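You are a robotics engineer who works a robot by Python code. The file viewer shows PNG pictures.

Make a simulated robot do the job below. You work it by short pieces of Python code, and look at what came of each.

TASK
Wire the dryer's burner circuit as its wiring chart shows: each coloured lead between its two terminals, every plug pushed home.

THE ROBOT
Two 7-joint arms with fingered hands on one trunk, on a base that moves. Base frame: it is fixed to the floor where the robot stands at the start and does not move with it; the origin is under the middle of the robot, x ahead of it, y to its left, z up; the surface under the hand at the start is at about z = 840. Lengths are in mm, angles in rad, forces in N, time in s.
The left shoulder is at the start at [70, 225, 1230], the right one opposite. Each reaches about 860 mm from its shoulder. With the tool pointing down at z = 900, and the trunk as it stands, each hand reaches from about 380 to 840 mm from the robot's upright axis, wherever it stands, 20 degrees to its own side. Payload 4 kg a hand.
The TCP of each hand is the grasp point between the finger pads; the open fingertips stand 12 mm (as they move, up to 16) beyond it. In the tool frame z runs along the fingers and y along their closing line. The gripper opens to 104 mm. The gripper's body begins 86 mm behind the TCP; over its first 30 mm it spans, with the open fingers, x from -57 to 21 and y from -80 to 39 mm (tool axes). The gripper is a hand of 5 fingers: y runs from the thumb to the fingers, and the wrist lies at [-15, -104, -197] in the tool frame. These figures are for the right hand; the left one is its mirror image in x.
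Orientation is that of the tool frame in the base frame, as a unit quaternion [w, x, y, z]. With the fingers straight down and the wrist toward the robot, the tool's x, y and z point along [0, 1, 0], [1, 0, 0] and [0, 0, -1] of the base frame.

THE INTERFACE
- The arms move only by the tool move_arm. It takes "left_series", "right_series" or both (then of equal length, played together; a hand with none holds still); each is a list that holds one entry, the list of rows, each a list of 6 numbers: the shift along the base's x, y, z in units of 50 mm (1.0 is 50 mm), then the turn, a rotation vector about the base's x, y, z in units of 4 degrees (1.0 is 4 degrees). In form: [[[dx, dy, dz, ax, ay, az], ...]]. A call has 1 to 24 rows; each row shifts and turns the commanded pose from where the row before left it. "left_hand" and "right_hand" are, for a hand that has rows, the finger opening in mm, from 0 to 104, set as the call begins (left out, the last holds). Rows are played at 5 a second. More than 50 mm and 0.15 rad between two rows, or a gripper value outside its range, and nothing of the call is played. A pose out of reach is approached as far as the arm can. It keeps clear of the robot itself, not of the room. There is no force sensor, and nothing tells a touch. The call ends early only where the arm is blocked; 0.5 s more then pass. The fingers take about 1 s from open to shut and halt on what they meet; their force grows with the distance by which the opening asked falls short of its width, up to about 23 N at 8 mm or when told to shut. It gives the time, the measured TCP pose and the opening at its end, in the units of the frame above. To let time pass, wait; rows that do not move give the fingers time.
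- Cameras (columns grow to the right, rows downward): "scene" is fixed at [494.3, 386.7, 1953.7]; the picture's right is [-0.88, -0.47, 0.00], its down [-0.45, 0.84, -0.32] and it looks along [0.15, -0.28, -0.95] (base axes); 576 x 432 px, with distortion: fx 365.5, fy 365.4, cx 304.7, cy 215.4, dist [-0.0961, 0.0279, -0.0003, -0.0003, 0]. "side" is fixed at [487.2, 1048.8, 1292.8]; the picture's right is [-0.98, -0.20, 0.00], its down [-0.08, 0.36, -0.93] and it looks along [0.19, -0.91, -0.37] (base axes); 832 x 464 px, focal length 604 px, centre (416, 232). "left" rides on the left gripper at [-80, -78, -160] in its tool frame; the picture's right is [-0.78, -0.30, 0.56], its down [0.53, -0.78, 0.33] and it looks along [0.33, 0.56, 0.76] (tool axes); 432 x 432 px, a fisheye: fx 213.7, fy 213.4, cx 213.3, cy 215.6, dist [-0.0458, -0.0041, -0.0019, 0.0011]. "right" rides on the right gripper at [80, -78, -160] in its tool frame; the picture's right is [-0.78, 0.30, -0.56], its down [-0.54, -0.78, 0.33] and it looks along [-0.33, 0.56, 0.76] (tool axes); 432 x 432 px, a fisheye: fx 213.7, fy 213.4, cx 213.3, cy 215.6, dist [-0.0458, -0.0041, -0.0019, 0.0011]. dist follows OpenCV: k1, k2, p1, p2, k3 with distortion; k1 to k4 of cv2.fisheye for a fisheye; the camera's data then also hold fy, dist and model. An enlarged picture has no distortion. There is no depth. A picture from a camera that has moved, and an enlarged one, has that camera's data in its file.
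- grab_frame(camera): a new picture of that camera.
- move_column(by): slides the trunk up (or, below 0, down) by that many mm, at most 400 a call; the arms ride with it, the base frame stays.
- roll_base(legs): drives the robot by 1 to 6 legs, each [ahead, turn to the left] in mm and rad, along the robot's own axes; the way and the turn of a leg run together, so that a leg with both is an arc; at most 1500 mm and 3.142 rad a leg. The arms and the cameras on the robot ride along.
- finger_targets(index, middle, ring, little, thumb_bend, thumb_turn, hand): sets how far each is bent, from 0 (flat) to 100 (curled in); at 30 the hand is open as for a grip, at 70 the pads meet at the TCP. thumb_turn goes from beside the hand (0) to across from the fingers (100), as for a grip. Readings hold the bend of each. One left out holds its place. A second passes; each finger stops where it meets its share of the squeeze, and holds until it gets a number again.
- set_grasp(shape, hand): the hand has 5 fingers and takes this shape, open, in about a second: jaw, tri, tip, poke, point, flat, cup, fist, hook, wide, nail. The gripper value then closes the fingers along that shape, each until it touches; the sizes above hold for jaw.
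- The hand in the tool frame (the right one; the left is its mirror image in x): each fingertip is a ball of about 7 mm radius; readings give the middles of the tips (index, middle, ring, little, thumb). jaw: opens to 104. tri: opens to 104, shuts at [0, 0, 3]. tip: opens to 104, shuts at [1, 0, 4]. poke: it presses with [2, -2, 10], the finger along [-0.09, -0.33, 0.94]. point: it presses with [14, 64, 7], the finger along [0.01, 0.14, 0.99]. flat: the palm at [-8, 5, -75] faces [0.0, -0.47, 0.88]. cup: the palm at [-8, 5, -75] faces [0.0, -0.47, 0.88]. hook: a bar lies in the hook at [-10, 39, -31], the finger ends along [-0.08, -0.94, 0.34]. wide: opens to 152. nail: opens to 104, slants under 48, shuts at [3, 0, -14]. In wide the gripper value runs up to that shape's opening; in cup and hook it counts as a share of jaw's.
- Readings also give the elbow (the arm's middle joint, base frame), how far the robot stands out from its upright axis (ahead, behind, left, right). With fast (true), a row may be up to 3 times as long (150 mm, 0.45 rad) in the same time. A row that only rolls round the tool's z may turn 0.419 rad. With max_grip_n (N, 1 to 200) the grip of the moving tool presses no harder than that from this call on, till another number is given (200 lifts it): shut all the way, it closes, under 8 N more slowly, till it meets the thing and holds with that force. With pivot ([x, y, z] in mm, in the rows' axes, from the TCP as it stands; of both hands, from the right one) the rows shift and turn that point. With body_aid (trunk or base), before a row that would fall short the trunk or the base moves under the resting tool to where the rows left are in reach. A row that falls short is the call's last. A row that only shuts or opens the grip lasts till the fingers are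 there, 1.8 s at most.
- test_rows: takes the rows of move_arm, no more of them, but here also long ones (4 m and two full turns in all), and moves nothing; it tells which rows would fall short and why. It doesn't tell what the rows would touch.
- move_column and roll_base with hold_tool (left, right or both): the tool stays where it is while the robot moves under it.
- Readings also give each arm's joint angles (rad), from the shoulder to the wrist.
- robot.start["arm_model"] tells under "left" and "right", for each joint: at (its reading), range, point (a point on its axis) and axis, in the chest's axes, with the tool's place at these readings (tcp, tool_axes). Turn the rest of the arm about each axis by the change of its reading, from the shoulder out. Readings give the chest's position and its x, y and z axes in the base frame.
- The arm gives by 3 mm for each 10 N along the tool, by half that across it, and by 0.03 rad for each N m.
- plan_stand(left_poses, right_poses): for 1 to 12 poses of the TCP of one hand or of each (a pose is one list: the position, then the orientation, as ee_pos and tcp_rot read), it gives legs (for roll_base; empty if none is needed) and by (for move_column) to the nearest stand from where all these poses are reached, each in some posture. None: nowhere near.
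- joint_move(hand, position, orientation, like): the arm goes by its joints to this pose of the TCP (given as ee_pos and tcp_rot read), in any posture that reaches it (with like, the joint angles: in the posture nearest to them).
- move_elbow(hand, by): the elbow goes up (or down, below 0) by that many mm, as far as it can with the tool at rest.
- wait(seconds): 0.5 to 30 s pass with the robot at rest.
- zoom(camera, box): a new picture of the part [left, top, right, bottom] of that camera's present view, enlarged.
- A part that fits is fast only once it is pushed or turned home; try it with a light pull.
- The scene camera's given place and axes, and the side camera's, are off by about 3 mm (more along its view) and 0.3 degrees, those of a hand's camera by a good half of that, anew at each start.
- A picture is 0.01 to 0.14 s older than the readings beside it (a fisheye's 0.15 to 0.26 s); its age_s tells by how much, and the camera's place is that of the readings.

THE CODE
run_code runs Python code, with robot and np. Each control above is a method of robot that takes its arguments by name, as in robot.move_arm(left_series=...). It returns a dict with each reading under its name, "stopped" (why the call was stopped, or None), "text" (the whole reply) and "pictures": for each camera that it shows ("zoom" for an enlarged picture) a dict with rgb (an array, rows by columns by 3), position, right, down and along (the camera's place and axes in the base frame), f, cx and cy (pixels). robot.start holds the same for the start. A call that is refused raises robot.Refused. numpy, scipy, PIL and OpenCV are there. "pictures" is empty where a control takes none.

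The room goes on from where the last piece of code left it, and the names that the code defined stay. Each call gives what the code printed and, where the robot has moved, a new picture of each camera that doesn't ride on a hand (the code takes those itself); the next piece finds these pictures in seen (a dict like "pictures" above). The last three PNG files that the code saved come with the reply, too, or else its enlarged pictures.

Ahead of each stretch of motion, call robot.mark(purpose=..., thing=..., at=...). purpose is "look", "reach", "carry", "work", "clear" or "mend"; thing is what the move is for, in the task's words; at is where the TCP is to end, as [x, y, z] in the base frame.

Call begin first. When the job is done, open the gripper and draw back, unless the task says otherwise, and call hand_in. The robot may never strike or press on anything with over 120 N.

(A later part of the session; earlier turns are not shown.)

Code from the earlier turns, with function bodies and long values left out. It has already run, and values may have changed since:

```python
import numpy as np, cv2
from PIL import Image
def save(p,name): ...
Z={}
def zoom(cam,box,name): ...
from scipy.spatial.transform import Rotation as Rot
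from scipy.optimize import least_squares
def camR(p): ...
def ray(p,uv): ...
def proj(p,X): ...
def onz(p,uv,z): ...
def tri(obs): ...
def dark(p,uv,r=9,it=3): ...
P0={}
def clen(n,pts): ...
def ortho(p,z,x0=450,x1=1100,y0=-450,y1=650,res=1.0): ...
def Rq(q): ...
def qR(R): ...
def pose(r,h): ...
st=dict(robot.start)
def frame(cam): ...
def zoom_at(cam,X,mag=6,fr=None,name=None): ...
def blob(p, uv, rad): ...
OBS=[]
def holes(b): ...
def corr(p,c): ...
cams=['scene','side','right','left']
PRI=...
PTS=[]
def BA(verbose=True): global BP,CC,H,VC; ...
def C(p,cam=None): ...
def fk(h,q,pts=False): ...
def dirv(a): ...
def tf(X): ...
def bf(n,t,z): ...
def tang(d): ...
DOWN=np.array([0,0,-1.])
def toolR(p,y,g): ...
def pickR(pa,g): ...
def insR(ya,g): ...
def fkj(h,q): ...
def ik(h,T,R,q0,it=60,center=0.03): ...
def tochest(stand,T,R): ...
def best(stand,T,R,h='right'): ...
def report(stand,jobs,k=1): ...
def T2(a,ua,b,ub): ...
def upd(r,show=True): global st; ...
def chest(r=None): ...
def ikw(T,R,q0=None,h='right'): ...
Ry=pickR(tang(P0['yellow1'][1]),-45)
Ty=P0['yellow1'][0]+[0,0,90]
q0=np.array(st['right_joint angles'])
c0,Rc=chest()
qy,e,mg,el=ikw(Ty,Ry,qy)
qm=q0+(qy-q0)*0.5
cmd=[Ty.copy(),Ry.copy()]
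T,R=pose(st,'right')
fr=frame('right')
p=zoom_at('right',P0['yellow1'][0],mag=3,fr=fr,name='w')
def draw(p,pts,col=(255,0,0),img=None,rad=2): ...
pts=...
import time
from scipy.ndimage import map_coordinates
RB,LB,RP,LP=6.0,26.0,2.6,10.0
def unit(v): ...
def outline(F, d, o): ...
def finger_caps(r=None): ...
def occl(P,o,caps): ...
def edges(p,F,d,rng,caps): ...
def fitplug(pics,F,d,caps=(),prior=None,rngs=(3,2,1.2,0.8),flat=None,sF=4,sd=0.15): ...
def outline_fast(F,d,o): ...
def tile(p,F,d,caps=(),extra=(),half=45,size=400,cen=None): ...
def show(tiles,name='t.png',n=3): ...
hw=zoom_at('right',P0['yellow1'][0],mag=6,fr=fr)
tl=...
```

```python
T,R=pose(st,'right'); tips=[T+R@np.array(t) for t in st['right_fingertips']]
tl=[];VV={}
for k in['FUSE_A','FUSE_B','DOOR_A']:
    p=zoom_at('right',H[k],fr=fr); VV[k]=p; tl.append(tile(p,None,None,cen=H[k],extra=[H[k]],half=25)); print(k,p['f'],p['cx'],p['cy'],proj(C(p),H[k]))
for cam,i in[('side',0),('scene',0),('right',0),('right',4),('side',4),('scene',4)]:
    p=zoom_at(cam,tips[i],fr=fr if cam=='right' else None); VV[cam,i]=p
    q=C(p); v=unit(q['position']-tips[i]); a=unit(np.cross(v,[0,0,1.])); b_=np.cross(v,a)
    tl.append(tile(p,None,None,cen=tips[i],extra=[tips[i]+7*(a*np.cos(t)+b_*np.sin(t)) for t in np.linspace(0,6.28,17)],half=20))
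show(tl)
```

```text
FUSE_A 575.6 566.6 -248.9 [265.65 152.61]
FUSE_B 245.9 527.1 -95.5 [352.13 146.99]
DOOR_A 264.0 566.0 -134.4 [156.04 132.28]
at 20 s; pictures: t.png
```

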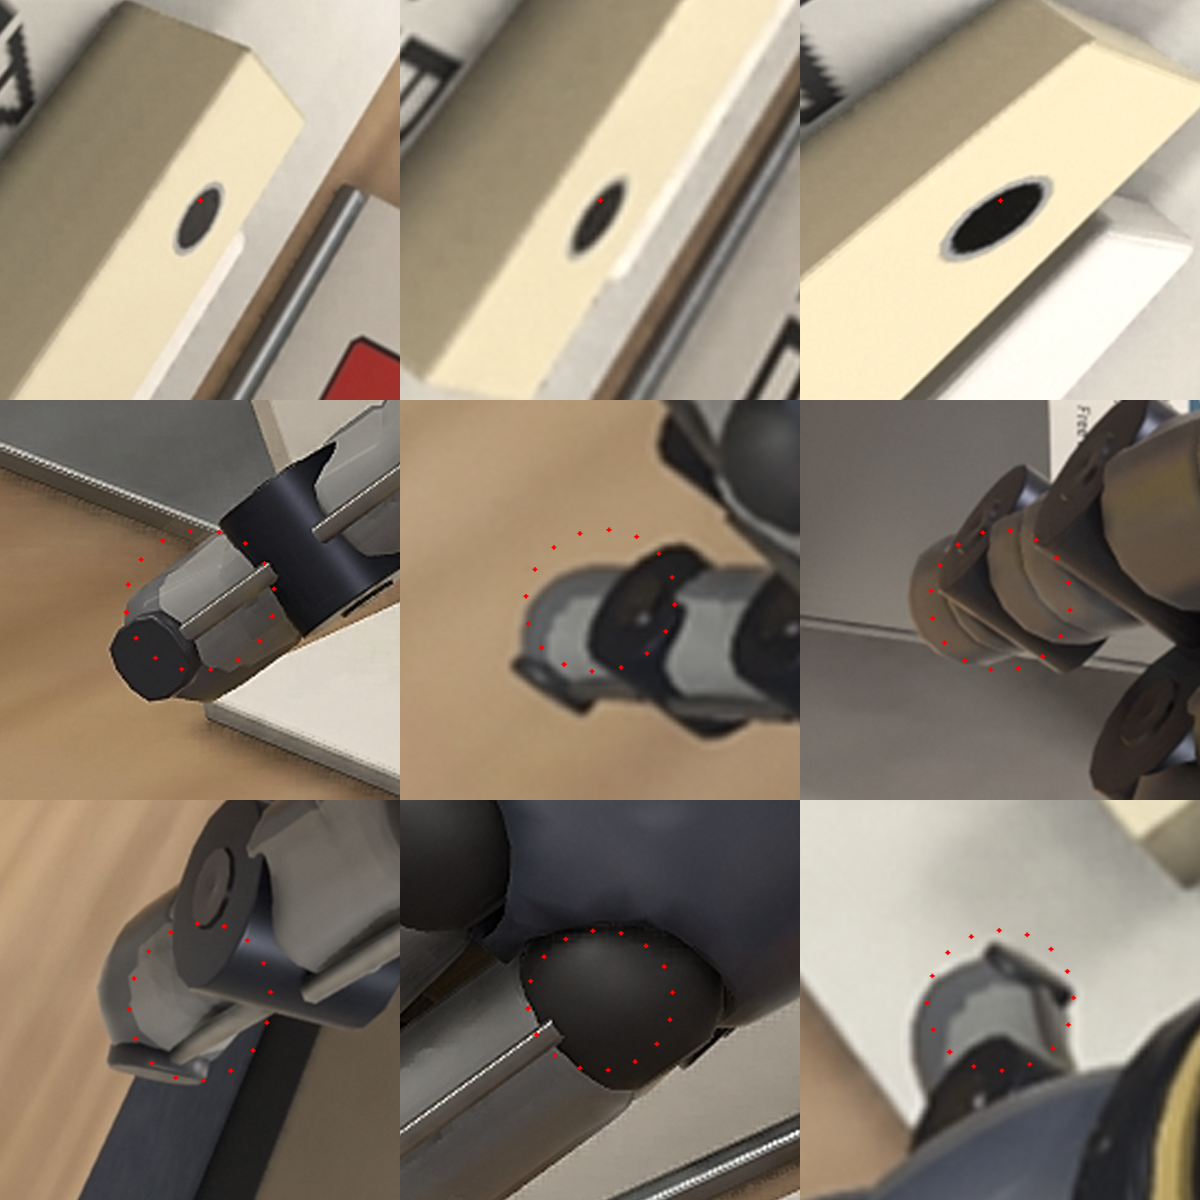

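```python
def scale(p,X): q=C(p); return q['f']/((X-q['position'])@q['along'])
def addtip(cam,p,X,off,sig=0.7):
    s_=scale(p,X); PTS.append((cam,p,X.copy(),proj(C(p),X)+np.array(off)*s_,sig*s_,0))
addtip('side',VV['side',0],tips[0],(-1.2,3.5)); addtip('scene',VV['scene',0],tips[0],(-0.9,3.5)); addtip('scene',VV['scene',4],tips[4],(-1.6,3.0))
addtip('right',VV['right',0],tips[0],(-2.0,-0.5)); addtip('right',VV['right',4],tips[4],(-2.8,-1.0))
for k,off in[('FUSE_A',(-1,18)),('FUSE_B',(-2,18)),('DOOR_A',(-3,18))]:
    p=VV[k]; s_=scale(p,H[k]); OBS.append(('right',p,k,proj(C(p),H[k])+np.array(off)/8*s_,0.3*s_,1))
LM={}
def addplugLM(name,pics,F,d,vid,caps=(),shift=None):
    obs=[]
    for p in pics:
        F1,d1,n,e=fitplug([p],F+(0 if shift is None or p['cam']!='right' else shift),d,caps=caps,sd=0.01,sF=3); c=F1-13*d1
        obs.append((p['cam'],p,proj(C(p),c),0.2*scale(p,c),vid)); print(name,p['cam'],n,round(e,2),(F1-F).round(1))
    LM[name]=(F-13*d,obs)
for k,ph in[('yellow1',hw),('yellow2',Z['w'])]:
    F,d=P0[k][0]+12.3*P0[k][1],P0[k][1]; F,d,n,e=fitplug([Z['cp2'],Z['s1']],F,d)
    addplugLM(k,[Z['cp2'],Z['s1'],ph],F,d,1,shift=np.array([0,0,-2.5]))
def BA(verbose=True):
    global H,CC,BP,VC
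    views=sorted({(o[0],o[5]) for o in OBS if o[0] in('left','right')}|{(o[0],o[4]) for L in LM.values() for o in L[1] if o[0]=='right'}); nv=len(views)
    def un(x): return x[:6],{c:x[6+6*i:12+6*i] for i,c in enumerate(cams)},{v:x[30+6*i:36+6*i] for i,v in enumerate(views)},x[30+6*nv:].reshape(-1,3)
    def f(x):
        b,Cc,Vv,L=un(x); Hh=holes(b); r=[]; cache={}
        def cc(cam,p,vid):
            if id(p) not in cache: cache[id(p)]=corr(p,Cc[cam]+Vv.get((cam,vid),0))
            return cache[id(p)]
        for cam,p,k,uv,s,vid in OBS: r+=list((proj(cc(cam,p,vid),Hh[k])-uv)/s)
        for cam,p,X,uv,s,vid in PTS: r+=list((proj(corr(p,Cc[cam]),X)-uv)/s)
        for X,(X0,obs) in zip(L,LM.values()):
            for cam,p,uv,s,vid in obs: r+=list((proj(cc(cam,p,vid),X0+X)-uv)/s)
        for c in cams: r+=list(Cc[c]/PRI[c])
        for v in views: r+=list(Vv[v]/np.r_[.4,.4,.4,[.0012]*3])
        return np.array(r)
    x0=np.r_[BP,np.concatenate([CC[c] for c in cams]),np.zeros(6*nv+3*len(LM))]
    s=least_squares(f,x0,loss='soft_l1',x_scale=np.r_[1,1,1,.002,.1,.1,np.tile([1,1,1,.002,.002,.002],4+nv),np.ones(3*len(LM))],max_nfev=15)
    BP,CC,VC,L=un(s.x); H=holes(BP)
    cov=np.linalg.inv(s.jac.T@s.jac)
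    if verbose:
        print('board',BP.round(4).tolist(),'sd',np.sqrt(np.diag(cov))[:3],'rms',np.sqrt((s.fun**2).mean()),'max',np.abs(s.fun).max())
        for c in cams: print(c,CC[c][:3],np.degrees(CC[c][3:]))
        for v in VC: print(v,VC[v][:3],np.degrees(VC[v][3:]))
    return s
s=BA()
PL={}
for k in['yellow1','yellow2']:
    F,d=P0[k][0]+12.3*P0[k][1],P0[k][1]; F,d,n,e=fitplug([Z['cp2'],Z['s1']],F+(H['DOOR_A']-bf(655.69,526.54,864.95)),d); PL[k]=(F,d); print(k,tf(F),tang(d),d[2],n,e)
```

```text
yellow1 scene [62] 0.02 [ 12.4  -0.4 -33.1]
yellow1 side [61] 0.05 [  6.5 -10.5  -6.7]
yellow1 right [55] 0.01 [ 2.8 -1.3 -0.8]
yellow2 scene [61] 0.01 [ 12.2   0.5 -31.3]
yellow2 side [61] 0.05 [  8.1 -12.5  -8.4]
yellow2 right [55] 0.13 [ 6.   1.8 -4.7]
board [778.4331, 33.6782, 867.5737, -0.3922, 117.7984, 101.9025] sd [0.64 0.51 0.62] rms 0.31977163353348154 max 1.5277329466345884
scene [-0.21 -0.35  0.67] [ 0.13  0.2  -0.18]
side [-0.54 -0.2  -0.99] [0.07 0.15 0.09]
right [ 1.88  0.65 -2.68] [-0.07  0.11  0.04]
left [ 0.17 -2.5  -2.57] [ 0.13  0.11 -0.01]
('left', 0) [ 0.01 -0.08 -0.05] [ 0.02  0.02 -0.  ]
('right', 0) [0.07 0.03 0.05] [-0.    0.04  0.01]
('right', 1) [-0.14  0.04 -0.18] [-0.01 -0.03 -0.  ]
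yellow1 [709.33 676.98 846.77] 15.198438675985045 -0.02916966637686046 [62, 61] 0.08230878798571992
yellow2 [697.58 716.7  846.88] 17.340953927199394 -0.05389760112399258 [61, 61] 0.07682521840583142
at 20 s; pictures: none, as the robot has not moved
```

```python
for rb,lb in[(6,26),(6,25),(5.9,25.5),(6,25.5),(6,24)]:
    RB,LB=rb,lb; o=[fitplug([Z['cp2'],Z['s1']],*PL[k],rngs=(1.2,0.8))[3] for k in PL]; print(rb,lb,o)
RB,LB=6.0,25.3
def rows_from(poses):
    rows=[];T0,R0=cmd
    for T,R in poses:
        rows.append([float(a) for a in np.r_[(T-T0)/50,np.degrees(Rot.from_matrix(R@R0.T).as_rotvec())/4]]); T0,R0=T,R
    return rows
def path(wps,v=32,w=0.125,nmin=2,ease=True,rnd=25):
    # smooth path from cmd through the waypoints; returns poses, one per row
    Ws=[(cmd[0],cmd[1])]+list(wps); D=[];
    for (Ta,Ra),(Tb,Rb) in zip(Ws[:-1],Ws[1:]):
        rv=Rot.from_matrix(Rb@Ra.T).as_rotvec(); c=max(np.linalg.norm(Tb-Ta)/v,np.linalg.norm(rv)/w,1e-3); n=max(2,int(np.ceil(c*20)))
        for a in np.arange(n)/n: D.append((Ta+(Tb-Ta)*a,Rot.from_rotvec(rv*a).as_matrix()@Ra))
    D.append(Ws[-1]); Ts=np.array([d[0] for d in D]); Q=Rot.from_matrix(np.array([d[1] for d in D])).as_quat()
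    for i in range(1,len(Q)):
        if Q[i]@Q[i-1]<0: Q[i]=-Q[i]
    X=np.c_[Ts,Q]; Y=X.copy(); N=len(X)
    for i in range(N):
        k=min(int(rnd*20/v),i,N-1-i); Y[i]=X[i-k:i+k+1].mean(0)
    L=(N-1)/20; n=max(nmin,int(np.ceil(L+(1.5 if ease else 0))))
    sp=np.ones(n)
    if ease and n>=3: sp[0]=.55; sp[-1]=.35
    if ease and n>=6: sp[-2]=.75
    s=np.cumsum(sp)/sp.sum()*(N-1); out=[]
    for a in s:
        y=np.array([np.interp(a,np.arange(N),Y[:,j]) for j in range(7)]); out.append((y[:3],Rot.from_quat(y[3:]).as_matrix()))
    out[-1]=Ws[-1]; return out
def play(poses,hand=None,grip=None,show=True):
    global cmd
    for i in range(0,len(poses),24):
        ch=poses[i:i+24]; kw={}
        if hand is not None and i==0: kw['right_hand']=hand
        if grip is not None and i==0: kw['max_grip_n']=grip
        r=upd(robot.move_arm(right_series=[rows_from(ch)],**kw),show); cmd=[ch[-1][0].copy(),ch[-1][1].copy()]
        T,R=pose(r,'right'); e=T-cmd[0]; er=np.degrees(Rot.from_matrix(R@cmd[1].T).as_rotvec())
        if show: print('   err',tf(e).round(1),er.round(2),'tips',r['right_fingertips'][0],r['right_fingertips'][4])
        if r['stopped'] or np.linalg.norm(e)>8: print(r['text']); raise RuntimeError('move fell short')
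    return r
def go(wps,hand=None,grip=None,**kw): return play(path(wps,**kw),hand,grip)
CT=np.array([0,0,3.3]); ZT=841.2; SG=15
def pickpose(F,d,g,dz=0):
    R=pickR(tang(d),g); c=F-SG*d; c[2]=ZT+7+dz; return c-R@CT,R
F,d=PL['yellow1']; Tp,Rp=pickpose(F,d,-45,18)
go([(Tp,Rp)],hand=28,v=16)
def tipsW(): T,R=pose(st,'right'); return [T+R@np.array(st['right_fingertips'][i]) for i in(0,4)]
def ring(p,X,r_=7,n=14):
    v=unit(C(p)['position']-X); a=unit(np.cross(v,[0.01,0,1.])); b_=np.cross(v,a); return [X+r_*(a*np.cos(t)+b_*np.sin(t)) for t in np.arange(n)*2*np.pi/n]
def look(X,camsl=('right','side','scene'),mag=None): return [zoom_at(c,X,mag=mag or (4.5 if c=='right' else 6)) for c in camsl]
pics=look(F-10*d+[0,0,8]); tw=tipsW()
show([tile(p,F,d,extra=ring(p,tw[0])+ring(p,tw[1]),cen=F-12*d+[0,0,8],half=40) for p in pics])
```

```text
6 26 [0.09249945122195666, 0.07619748503319154]
6 25 [0.06952525629448189, 0.0786820833572632]
5.9 25.5 [0.03938722187978276, 0.05022266019165361]
6 25.5 [0.08249356740674971, 0.07363041321742086]
6 24 [0.08831211496393453, 0.06525978576536023]
t 22.1 stop None TCP [693.5 672.  868.1] gap 28.7 q [ 0.56  0.58 -1.17  1.57  0.39 -0.41 -0.59] elb [ 494.  258. 1099.] chest z 1338.5
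   err [ 0.9 -0.5 -0.4] [-0.04  0.1   0.08] tips [0.4, 14.2, 2.0] [1.0, -18.4, 1.7]
at 22 s; pictures: scene, side, t.png
```

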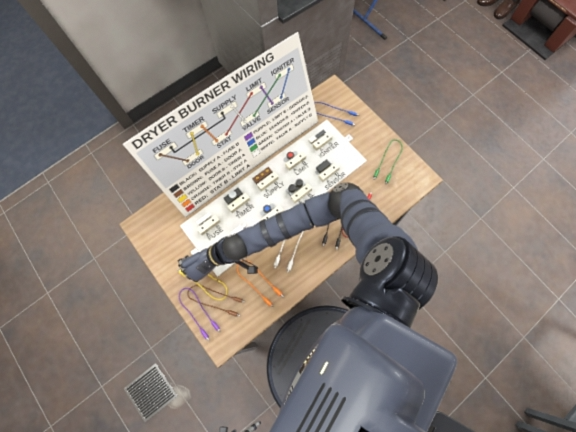

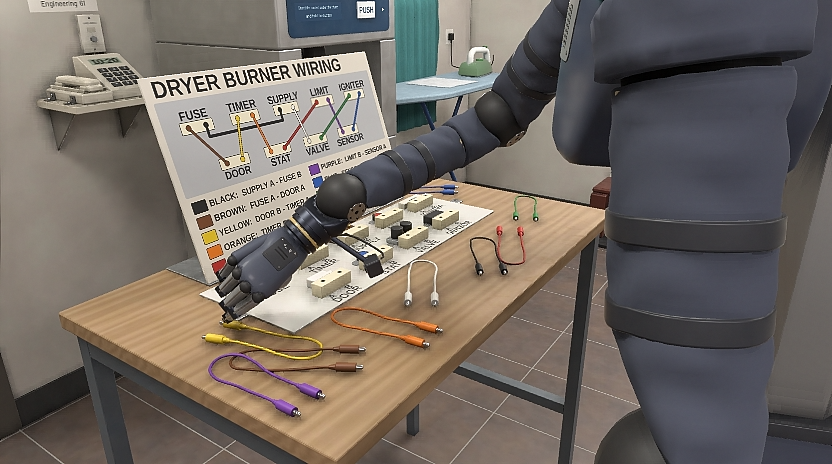

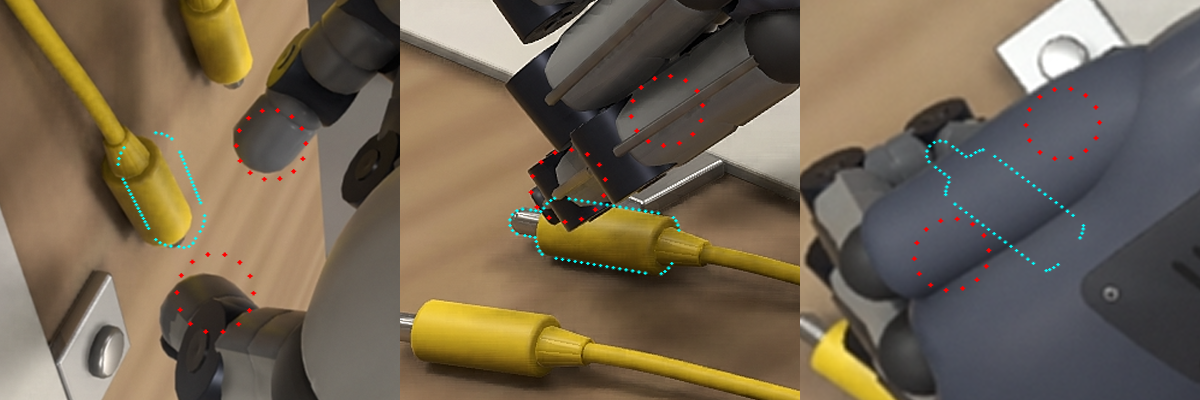

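```python
RB,LB=5.9,25.5
print(pics[0]['position'],pics[0]['age_s'],st['right_bend'],st['right_fingertips'])
r=upd(robot.wait(seconds=0.5)); print(r['right_fingertips'],r['right_bend'],r['right_ee_pos'],r['right_tcp_rot'])
pics=look(F-10*d+[0,0,8]); tw=tipsW(); print(pics[0]['position'],pics[0]['age_s'])
T,R=pose(st,'right'); print(R.T@(pics[0]['position']-T), R.T@camR(pics[0]).T)
show([tile(p,F,d,extra=ring(p,tw[0])+ring(p,tw[1]),cen=F-12*d+[0,0,8],half=40) for p in pics])
```

```text
[719.6 301.5 924.3] 0.233 [66.0, 94.0, 96.0, 97.0, 59.0, 100.0] [[0.4, 14.2, 2.0], [-9.9, -4.0, -48.4], [-25.0, -7.4, -55.2], [-36.1, -7.3, -62.4], [1.0, -18.4, 1.7]]
t 22.6 stop None TCP [693.7 672.1 868.5] gap 27.7 q [ 0.56  0.58 -1.17  1.57  0.39 -0.41 -0.59] elb [ 494.  258. 1099.] chest z 1338.5
[[0.4, 20.8, 4.7], [-9.9, -4.0, -48.4], [-25.6, -7.8, -54.1], [-36.9, -7.7, -62.5], [-0.9, -22.1, 2.9]] [59.0, 93.0, 95.0, 96.0, 59.0, 100.0] [897.3, 357.4, 868.5] [0.381, 0.057, 0.922, -0.024]
[719.7 301.5 924.6] 0.244
[  80.37  -77.45 -159.23] [[-0.78 -0.54 -0.33]
 [ 0.3  -0.78  0.56]
 [-0.56  0.33  0.76]]
at 23 s; pictures: scene, side, t.png
```

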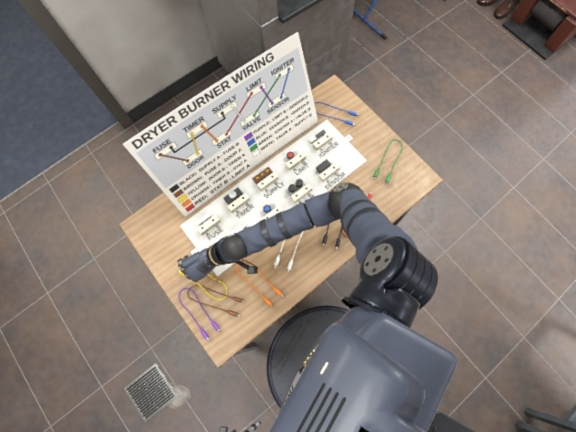

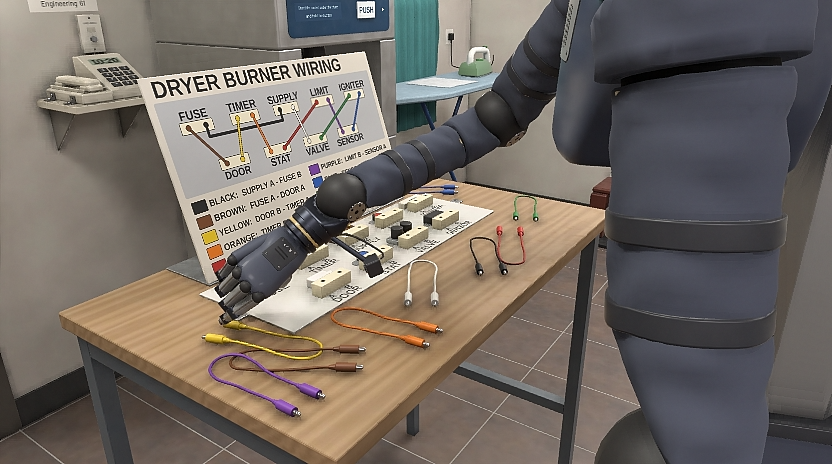

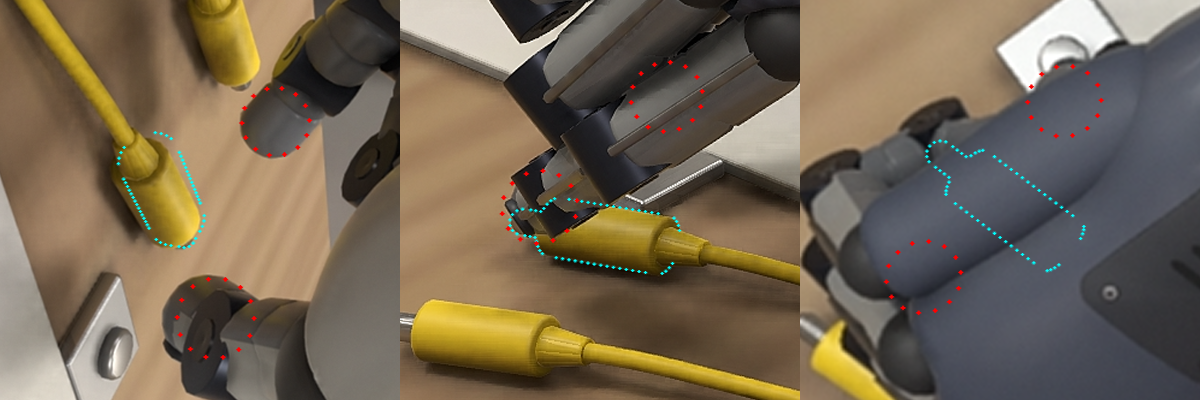

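```python
addtip('right',pics[0],tw[0],(0.0,-0.2)); addtip('right',pics[0],tw[1],(-1.0,-0.6))
addplugLM('yellow1b',[Z['cp2'],Z['s1'],pics[0]],F,d,2,shift=np.array([0,0,-1.2]))
s=BA()
for k in['yellow1','yellow2']:
    PL[k]=fitplug([Z['cp2'],Z['s1']],*PL[k])[:2]; print(k,tf(PL[k][0]),tang(PL[k][1]),PL[k][1][2])
F,d=PL['yellow1']; F2,d2,n,e=fitplug([pics[0],pics[1]],F,d,caps=finger_caps()); print(tf(F2),tang(d2),n,e)
ZT=F[2]-5.9; print('table',ZT, H['DOOR_B'])
```

```text
yellow1b scene [59] 0.04 [ 1.7  0.1 -4.7]
yellow1b side [59] 0.05 [ 0.6 -1.  -0.6]
yellow1b right [49] 0.05 [-0.3 -0.6 -0.8]
board [778.6366, 33.2725, 867.3551, -0.3922, 117.8304, 101.9394] sd [0.63 0.48 0.58] rms 0.3589028759935136 max 1.5892162949289603
scene [-0.09 -0.14  0.8 ] [ 0.15  0.19 -0.17]
side [-0.56 -0.14 -0.86] [0.07 0.15 0.09]
right [ 2.23  0.69 -2.49] [-0.08  0.1   0.04]
left [ 0.32 -2.7  -2.5 ] [ 0.14  0.12 -0.01]
('left', 0) [ 0.02 -0.08 -0.05] [ 0.02  0.02 -0.  ]
('right', 0) [0.07 0.03 0.07] [-0.01  0.04  0.02]
('right', 1) [-0.5   0.19 -0.27] [-0.03 -0.07 -0.  ]
('right', 2) [ 0.27 -0.5   0.08] [0.04 0.03 0.  ]
yellow1 [709.66 676.79 846.63] 15.278748678922682 -0.024446948193980644
yellow2 [697.88 716.54 846.73] 17.524089567012368 -0.05047986824546158
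[709.96 676.7  846.22] 17.18669824568417 [50, 31] 0.05383909809668909
table 840.725872450164 [791.45 197.6  867.36]
at 23 s; pictures: none, as the robot has not moved
```

```python
ZT=840.6; CT=np.array([0,0,3.6])
def hold(n=2): return [(cmd[0].copy(),cmd[1].copy())]*n
def gos(wps,hand=None,grip=None,settle=2,**kw):
    P=path(wps,**kw); return play(P+[P[-1]]*settle,hand,grip)
Tp,Rp=pickpose(F,d,-45,-0.3)
go([(Tp,Rp)],v=10)
play(hold(2),hand=0)
time.sleep(0.8)
def inhand(F,d,half=35,camsl=('right','side','scene'),fit=('right','side'),extra=(),cen=None,rngs=(3,2,1.2,0.8),sF=4):
    global pics
    pics=look(F-8*d if cen is None else cen,camsl); caps=finger_caps(); tw=tipsW()
    F,d,n,e=fitplug([p for p in pics if p['cam'] in fit],F,d,caps=caps,rngs=rngs,sF=sF)
    T,R=pose(st,'right'); dt=R.T@d
    print('F',tf(F).round(1),'d',tf(d).round(3),'n',n,'e',round(e,2),'| tool F',(R.T@(F-T)).round(1),'gamma',round(np.degrees(np.arctan2(dt[0],dt[2])),1),'dy',round(np.degrees(np.arcsin(dt[1])),1))
    show([tile(p,F,d,caps=caps,extra=list(extra),half=half,cen=cen) for p in pics]); return F,d
F,d=inhand(F,d)
```

```text
t 23.8 stop None TCP [691.7 671.8 853.4] gap 28.6 q [ 0.54  0.56 -1.17  1.52  0.37 -0.37 -0.6 ] elb [ 486.  259. 1097.] chest z 1337.8
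   err [-1.1 -0.4  3.6] [-0.09 -0.11  0.11] tips [0.4, 20.8, 4.7] [-3.2, -21.6, 3.4]
t 25.9 stop None TCP [689.4 673.4 852.4] gap 0.5 q [ 0.54  0.56 -1.17  1.53  0.37 -0.37 -0.6 ] elb [ 486.  261. 1095.] chest z 1337.8
   err [-3.4  1.2  2.6] [ 0.17 -0.02  0.09] tips [3.9, -8.3, -1.9] [-5.0, 4.3, -2.7]
F [705.2 675.4 848.6] d [ 0.92  0.34 -0.2 ] n [4, 18] e 0.08 | tool F [-8.5 -2.3 13.9] gamma -33.7 dy 4.6
at 26 s; pictures: scene, side, t.png
```

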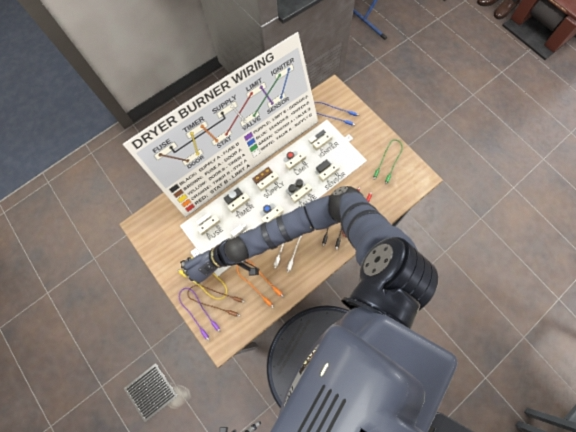

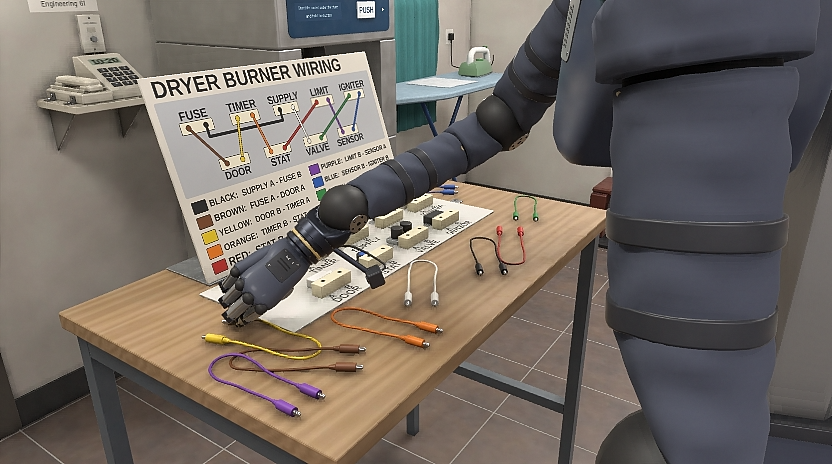

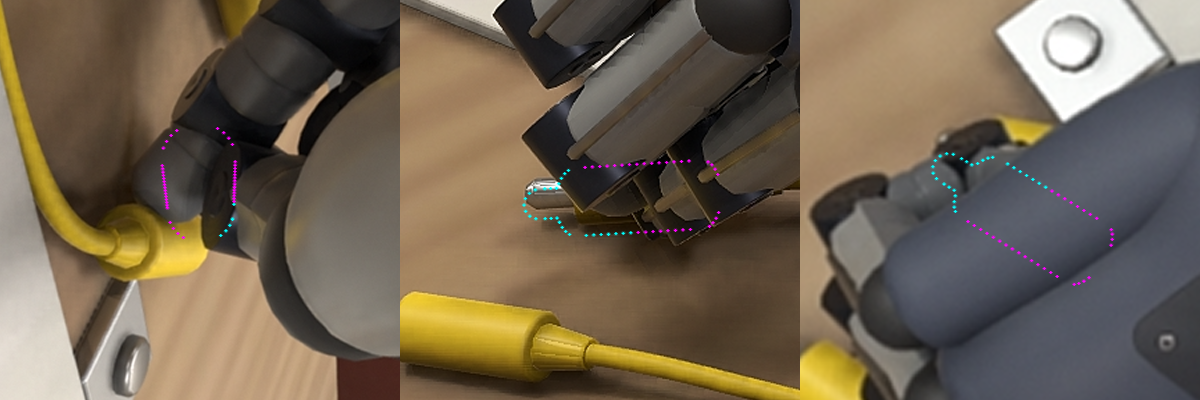

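```python
for k in Z:
    if 'cam' not in Z[k]: Z[k]['cam']={'c':'scene','s':'side','l':'left','r':'right'}.get(k[0],'x')
def P2(p,uv,z): return tf(onz(C(p),uv,z)).round(1)
for n,a,b in [('screw',(165,47),(250,17)),('corner near-left',(163,77),(250,39)),('corner far-left',(140,45),(210,23)),('plate corner',(300,187),(472,88))]:
    print(n,T2('cp2',a,'s1',b))
print([P2(Z['cp2'],uv,844) for uv in[(163,77),(140,45),(173,21),(197,54),(300,187)]])
p=zoom_at('side',F,mag=6); save(p,'a.png')
p=zoom_at('right',F,mag=3); save(p,'b.png')
```

```text
screw (array([717.5, 648.3, 845.7]), array([0.1, 0.1]))
corner near-left (array([705.3, 658.4, 844.7]), array([0.2, 0.2]))
corner far-left (array([727.8, 658.4, 844.5]), array([0.5, 0.5]))
plate corner (array([611.9, 635.8, 843.6]), array([0.5, 0.5]))
[array([705.4, 658.4, 844. ]), array([727.5, 658.1, 844. ]), array([727.2, 637.3, 844. ]), array([704.3, 637.6, 844. ]), array([612.2, 636.1, 844. ])]
at 26 s; pictures: a.png, b.png
```

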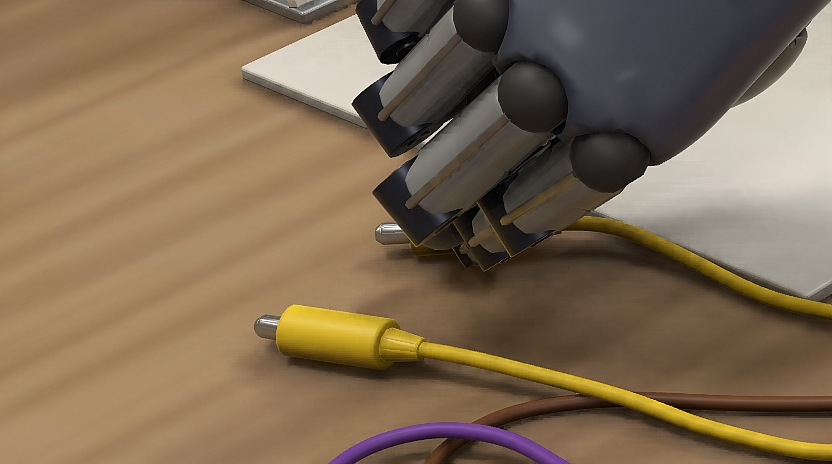

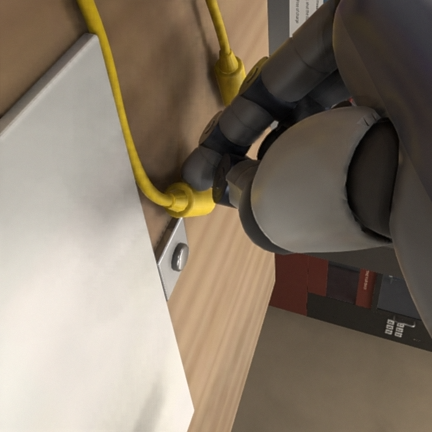

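```python
robot.mark(purpose='mend',thing='yellow lead, first plug (missed pinch)',at=list(cmd[0]+[0,0,35]))
go([(cmd[0]+[0,0,12],cmd[1])],v=10)
gos([(cmd[0]+[0,0,22],cmd[1])],hand=26,v=12,settle=3)
time.sleep(.6)
pics=look(F-10*d,mag=None); 
show([tile(p,F,None,cen=bf(697,665,847),extra=[bf(697,665,847)],half=40) for p in pics])
```

```text
t 27.5 stop None TCP [690.6 672.3 861.6] gap 0.0 q [ 0.55  0.57 -1.17  1.55  0.39 -0.4  -0.59] elb [ 487.  256. 1096.] chest z 1338.0
   err [-2.2  0.1 -0.2] [-0.04  0.1   0.  ] tips [3.2, -4.8, 1.1] [-6.8, 3.2, -0.1]
t 29.2 stop None TCP [693.2 671.6 883.4] gap 24.3 q [ 0.57  0.6  -1.16  1.62  0.41 -0.45 -0.59] elb [ 494.  253. 1108.] chest z 1338.0
   err [ 0.5 -0.5 -0.4] [-0.04  0.1   0.  ] tips [0.0, 21.0, 4.2] [-0.4, -20.2, 3.2]
at 29 s; pictures: scene, side, t.png
```

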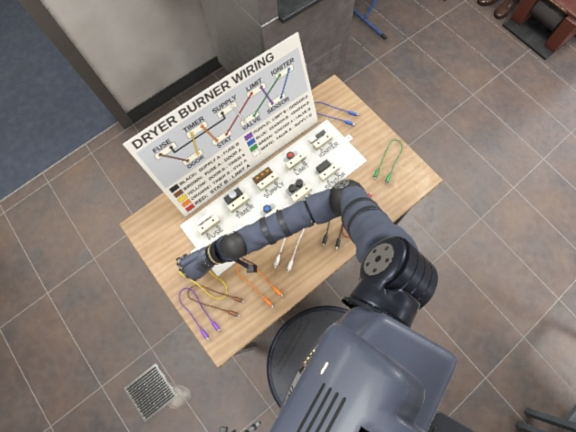

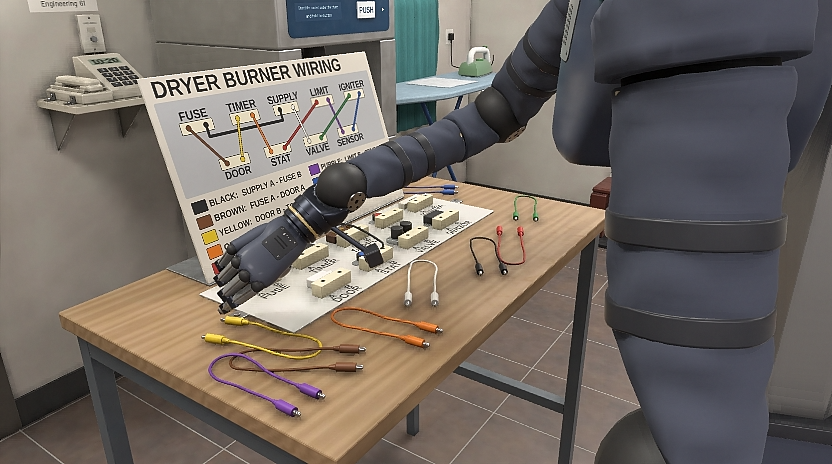

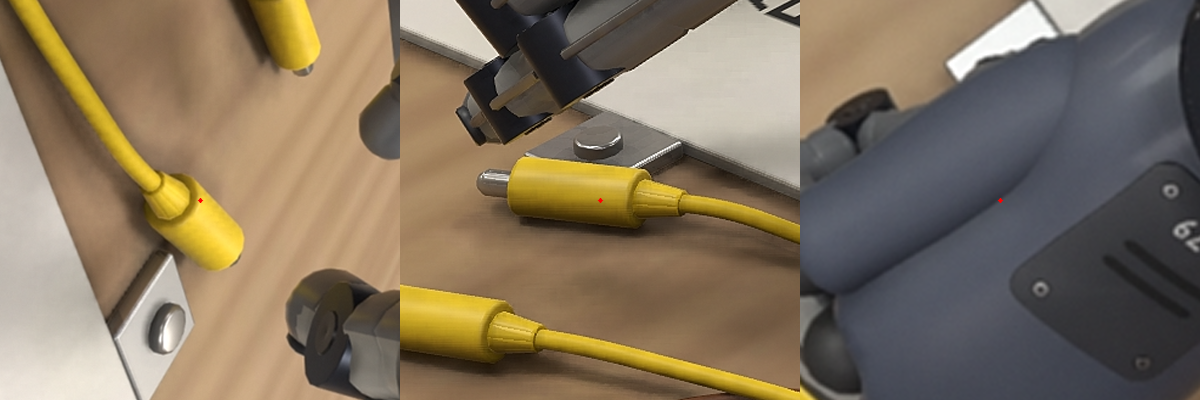

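```python
Fa,da,n,e=fitplug(pics[:2],bf(713,670,846.6),dirv(25),caps=finger_caps()); PL['yellow1']=(Fa,da); print(tf(Fa),tang(da),n,e)
F,d=PL['yellow2']; pics=look(F-10*d,('right','side')); F,d,n,e=fitplug(pics,F,d,caps=finger_caps()); print(tf(F),tang(d),d[2],n,e)
robot.mark(purpose='reach',thing='yellow lead, first plug',at=list(F-SG*d))
Tp,Rp=pickpose(F,d,-45,0.3)
gos([(Tp+[0,0,20],Rp),(Tp,Rp)],v=14,rnd=8)
time.sleep(.6)
pics=look(F-10*d,('right','side')); tw=tipsW(); print([tf(t) for t in tw])
show([tile(p,F,d,extra=ring(p,tw[0])+ring(p,tw[1]),cen=F-12*d,half=35) for p in pics])
```

```text
[716.13 668.72 845.8 ] 22.34999411914032 [47, 59] 0.05550359067799273
[699.94 715.57 845.48] 16.424806138599195 -0.034254414991964084 [43, 59] 0.07615853015624686
t 31.1 stop None TCP [681.6 710.3 850.2] gap 24.4 q [ 0.56  0.46 -1.18  1.47  0.35 -0.4  -0.6 ] elb [ 490.  295. 1083.] chest z 1338.0
   err [-1.5 -0.3 -0.2] [-0.07  0.04 -0.16] tips [0.0, 21.0, 4.2] [-1.3, -21.0, 2.4]
[array([678.59, 731.32, 847.2 ]), array([690.02, 690.91, 849.45])]
at 31 s; pictures: scene, side, t.png
```

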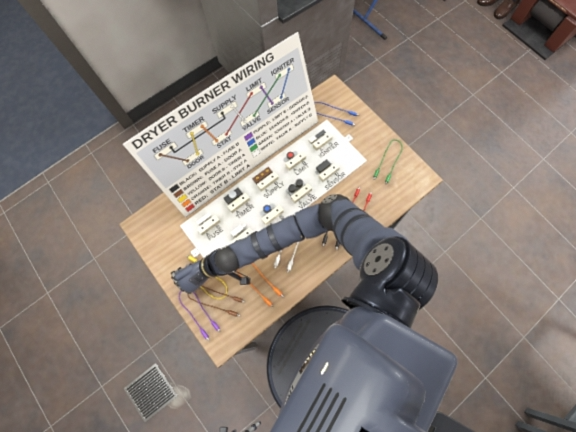

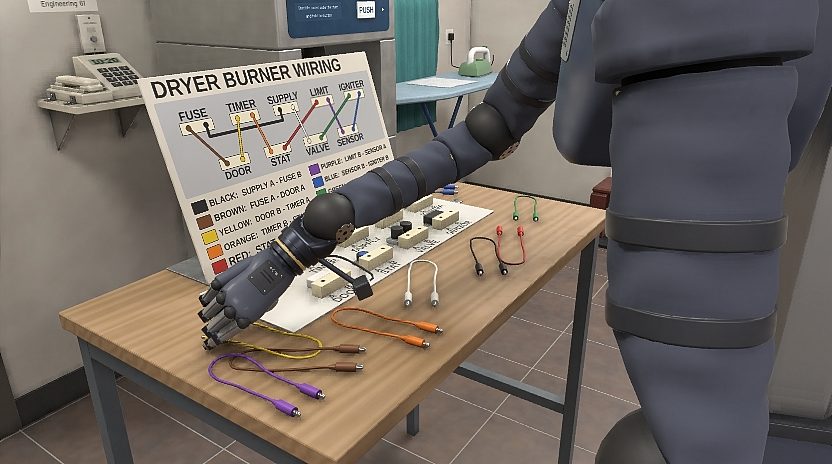

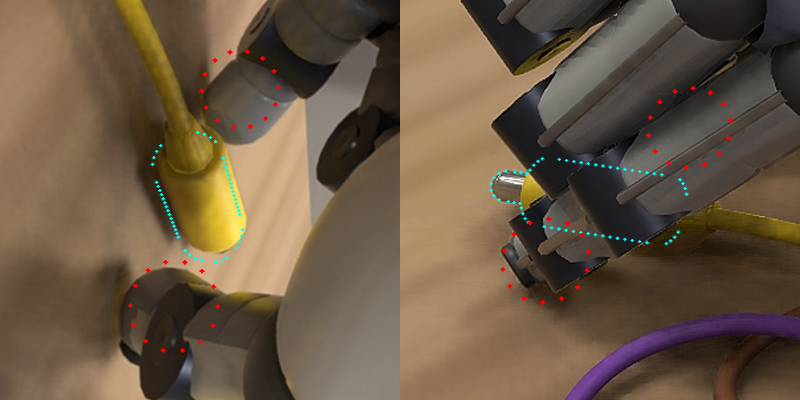

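```python
go([(cmd[0]+[0,0,-1.3],cmd[1])],nmin=1,ease=False)
play(hold(2),hand=0,grip=8)
play(hold(2))
time.sleep(0.6)
F,d=inhand(F,d,camsl=('right','side'))
```

```text
t 31.8 stop None TCP [681.5 710.4 850. ] gap 25.5 q [ 0.56  0.46 -1.18  1.47  0.35 -0.4  -0.6 ] elb [ 486.  294. 1084.] chest z 1338.8
   err [-1.6 -0.2  0.9] [-0.08 -0.11 -0.16] tips [0.0, 21.0, 4.2] [-1.3, -21.0, 2.4]
t 32.7 stop None TCP [681.7 711.5 851.3] gap 3.0 q [ 0.56  0.46 -1.18  1.47  0.35 -0.4  -0.6 ] elb [ 486.  294. 1084.] chest z 1338.8
   err [-1.5  0.9  2.2] [ 0.34 -0.24  0.01] tips [0.5, 14.3, 6.2] [0.4, -10.6, 3.1]
t 33.9 stop None TCP [682.  711.6 851.3] gap 2.6 q [ 0.56  0.46 -1.18  1.47  0.35 -0.4  -0.6 ] elb [ 486.  294. 1084.] chest z 1338.8
   err [-1.1  1.   2.2] [ 0.38 -0.24 -0.09] tips [1.4, 11.3, 4.9] [0.0, -10.2, 2.7]
F [698.  716.5 846.8] d [ 0.97  0.23 -0.02] n [29, 20] e 0.06 | tool F [-8.6  0.2 15.1] gamma -43.6 dy -2.8
at 34 s; pictures: scene, side, t.png
```

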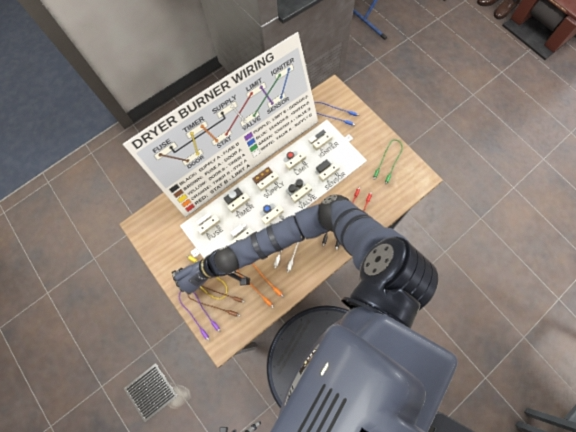

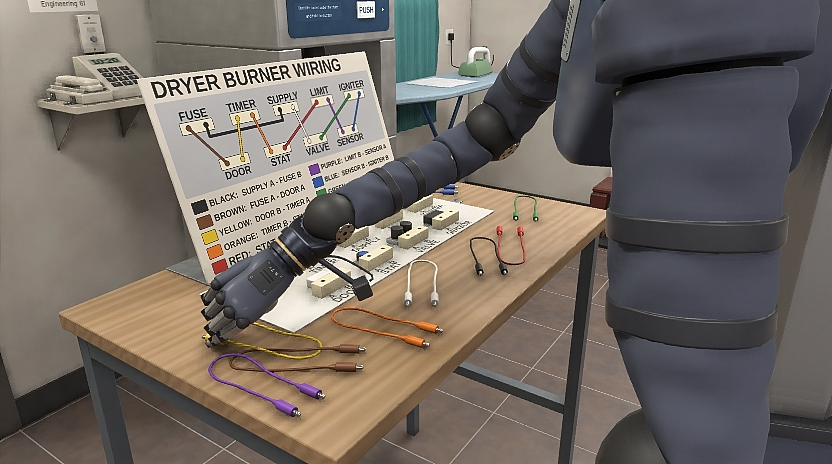

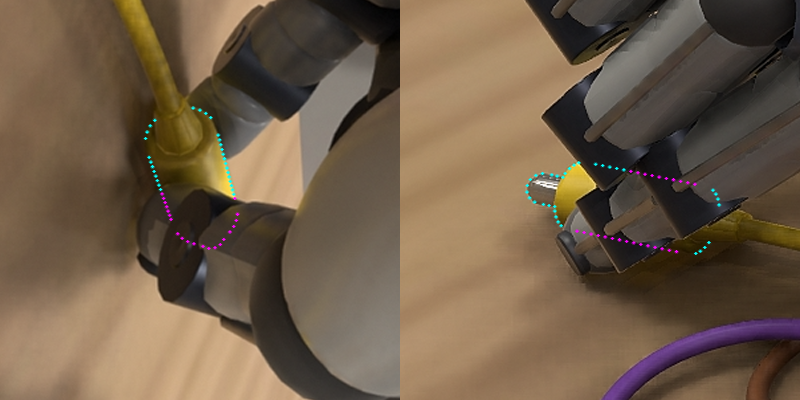

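```python
def toT(F,d): T,R=pose(st,'right'); return R.T@(F-T),R.T@d
def toW(G): T,R=pose(st,'right'); return T+R@G[0],R@G[1]
G=toT(F,d)
robot.mark(purpose='carry',thing='yellow lead, first plug to DOOR B',at=list(H['DOOR_B']+[0,0,17]))
gos([(cmd[0]+[0,0,45],cmd[1])],v=10)
time.sleep(.6)
F,d=inhand(*toW(G),camsl=('right','side')); G=toT(F,d)
```

```text
t 35.6 stop None TCP [683.3 711.8 893.6] gap 2.1 q [ 0.6   0.51 -1.17  1.6   0.39 -0.51 -0.58] elb [ 499.  283. 1098.] chest z 1337.3
   err [ 0.2  1.2 -0.5] [-0.07  0.04 -0.16] tips [1.4, 11.3, 4.9] [-0.1, -10.9, 2.9]
F [700.5 714.1 888.3] d [0.96 0.27 0.01] n [25, 31] e 0.1 | tool F [-8.4 -2.6 15.8] gamma -45.4 dy -0.9
at 36 s; pictures: scene, side, t.png
```

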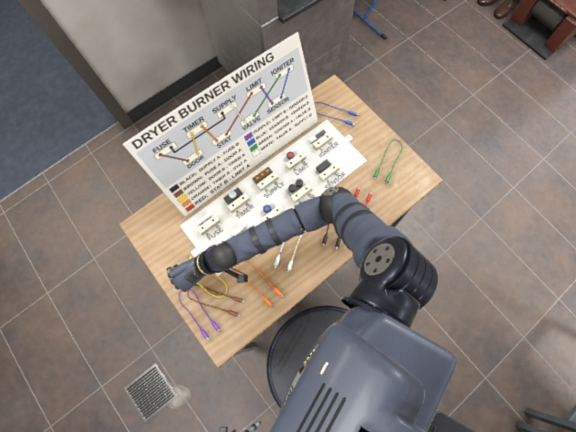

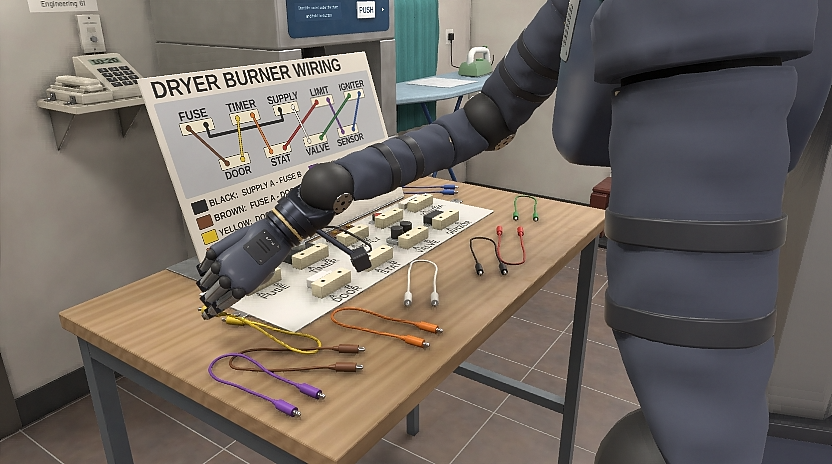

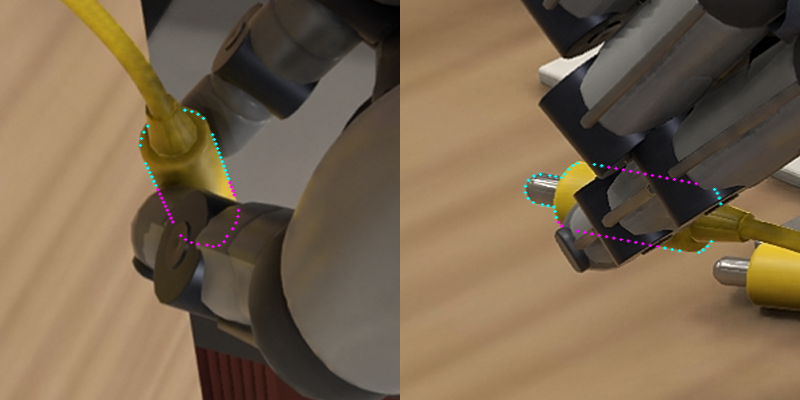

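```python
def inspose(G,hole,ya,h):
    # pose with the pin tip h mm over the socket's mouth, plug upright
    dt=G[1]; yt=unit(np.array([0,1.,0])-dt*dt[1]); y=dirv(ya)
    R=np.c_[DOWN,y,np.cross(DOWN,y)]@np.c_[dt,yt,np.cross(dt,yt)].T
    return hole+[0,0,h+LP]-R@G[0],R
CAMT=np.array([85,-86,-171.])
def check(poses,verbose=True):
    q=st['right_joint angles']; out=[]
    for T,R in poses:
        q,e,mg,el=ikw(T,R,q); out.append((e,mg,el[2],(T+R@CAMT)[2]-26,min((T+R@np.array(x))[2]-7.5 for x in[(-43,8,-43),(-43,35,-43),(-10,35,-28),(0,12,4),(0,-12,4)])))
    o=np.array(out); print('rows',len(poses),'ik err',o[:,0].max().round(1),'margin',o[:,1].min().round(2),'elbow z',o[:,2].min().round(),'cam low',o[:,3].min().round(),'fingers low',o[:,4].min().round(),'q',q)
    t=robot.test_rows(right_series=[rows_from(poses)[:24]]); print(t['text'][:300])
G=(np.array([G[0][0],-0.5,G[0][2]]),G[1])
Ti,Ri=inspose(G,H['DOOR_B'],30,10)
def slerp(Ra,Rb,a): return Rot.from_rotvec(Rot.from_matrix(Rb@Ra.T).as_rotvec()*a).as_matrix()@Ra
P=path([(cmd[0]*.8+Ti*.2+[0,0,45],slerp(cmd[1],Ri,.2)),(Ti+[0,0,40],Ri),(Ti,Ri)],v=24,w=0.11)
check(P)
play(P+[P[-1]]*2); time.sleep(.6)
F,d=inhand(*toW(G),fit=('right','side','scene'),extra=[H['DOOR_B']]); G=toT(F,d)
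print('tip-hole',tf(F+LP*d-H['DOOR_B']))
```

```text
rows 22 ik err 0.0 margin 0.69 elbow z 1083.0 cam low 940.0 fingers low 890.0 q [-0.05  0.7  -0.15  1.6   1.58 -0.87 -0.16]
every row is in reach
right fingertips at the last pose, as now bent (base frame): [[803.0, 198.0, 902.0], [795.0, 146.0, 936.0], [794.0, 129.0, 931.0], [796.0, 118.0, 926.0], [781.0, 193.0, 902.0]]
t 40.5 stop None TCP [660.6 480.9 903.6] gap 2.1 q [ 0.15  1.   -0.64  1.59  1.99 -0.53 -0.28] elb [ 418.  121. 1155.] chest z 1337.3
   err [ 1.   1.5 -0.9] [-0.15 -0.02  0.25] tips [1.4, 11.3, 4.9] [-0.1, -10.9, 2.9]
F [657.2 483.  887.4] d [ 0.03 -0.05 -1.  ] n [26, 45, 28] e 0.07 | tool F [-9.1 -2.1 13.8] gamma -48.6 dy -0.6
tip-hole [ 0.9  -1.52 10.04]
at 41 s; pictures: scene, side, t.png
```

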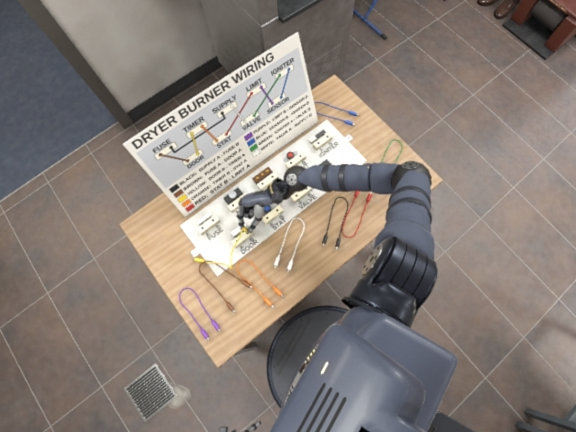

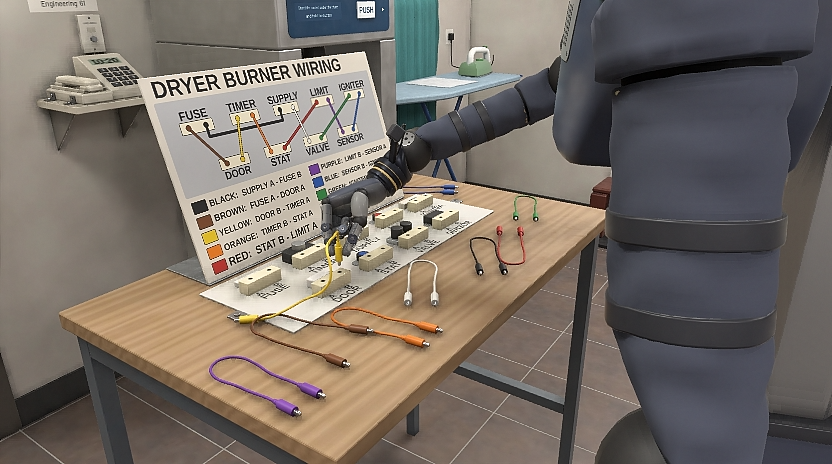

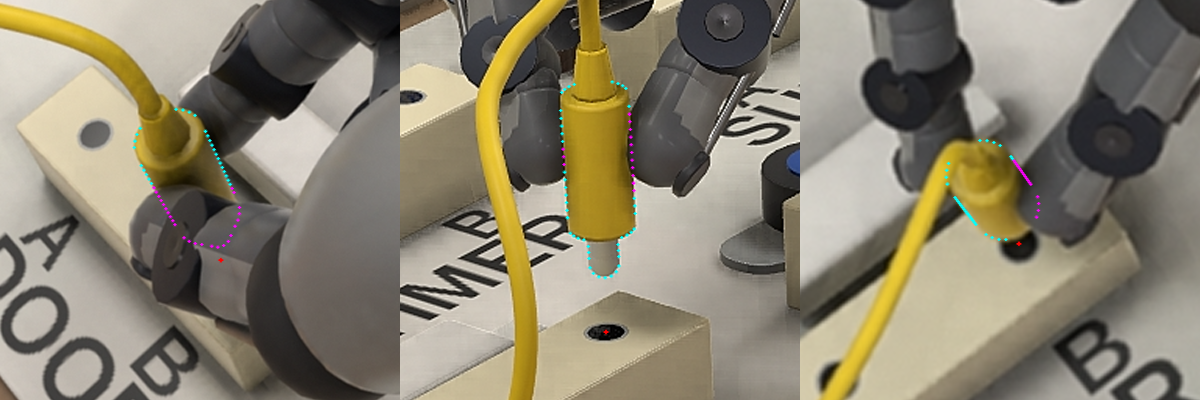

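```python
caps=finger_caps()
for idx in[(1,2),(0,1),(0,1,2)]:
    F1,d1,n,e=fitplug([pics[i] for i in idx],F,d,caps=caps,rngs=(2,1.2,.8)); print(idx,tf(F1+LP*d1-H['DOOR_B']),tf(d1).round(3),n,round(e,3))
zoom('side',[200,220,400,390],'a'); zoom('scene',[170,215,300,330],'b')
```

```text
(1, 2) [ 1.05 -1.62  9.96] [ 0.04 -0.05 -1.  ] [45, 28] 0.035
(0, 1) [ 0.91 -1.55 10.06] [ 0.03 -0.05 -1.  ] [26, 45] 0.057
(0, 1, 2) [ 0.9  -1.57 10.05] [ 0.03 -0.05 -1.  ] [26, 45, 28] 0.058
at 41 s; pictures: a.png, b.png
```

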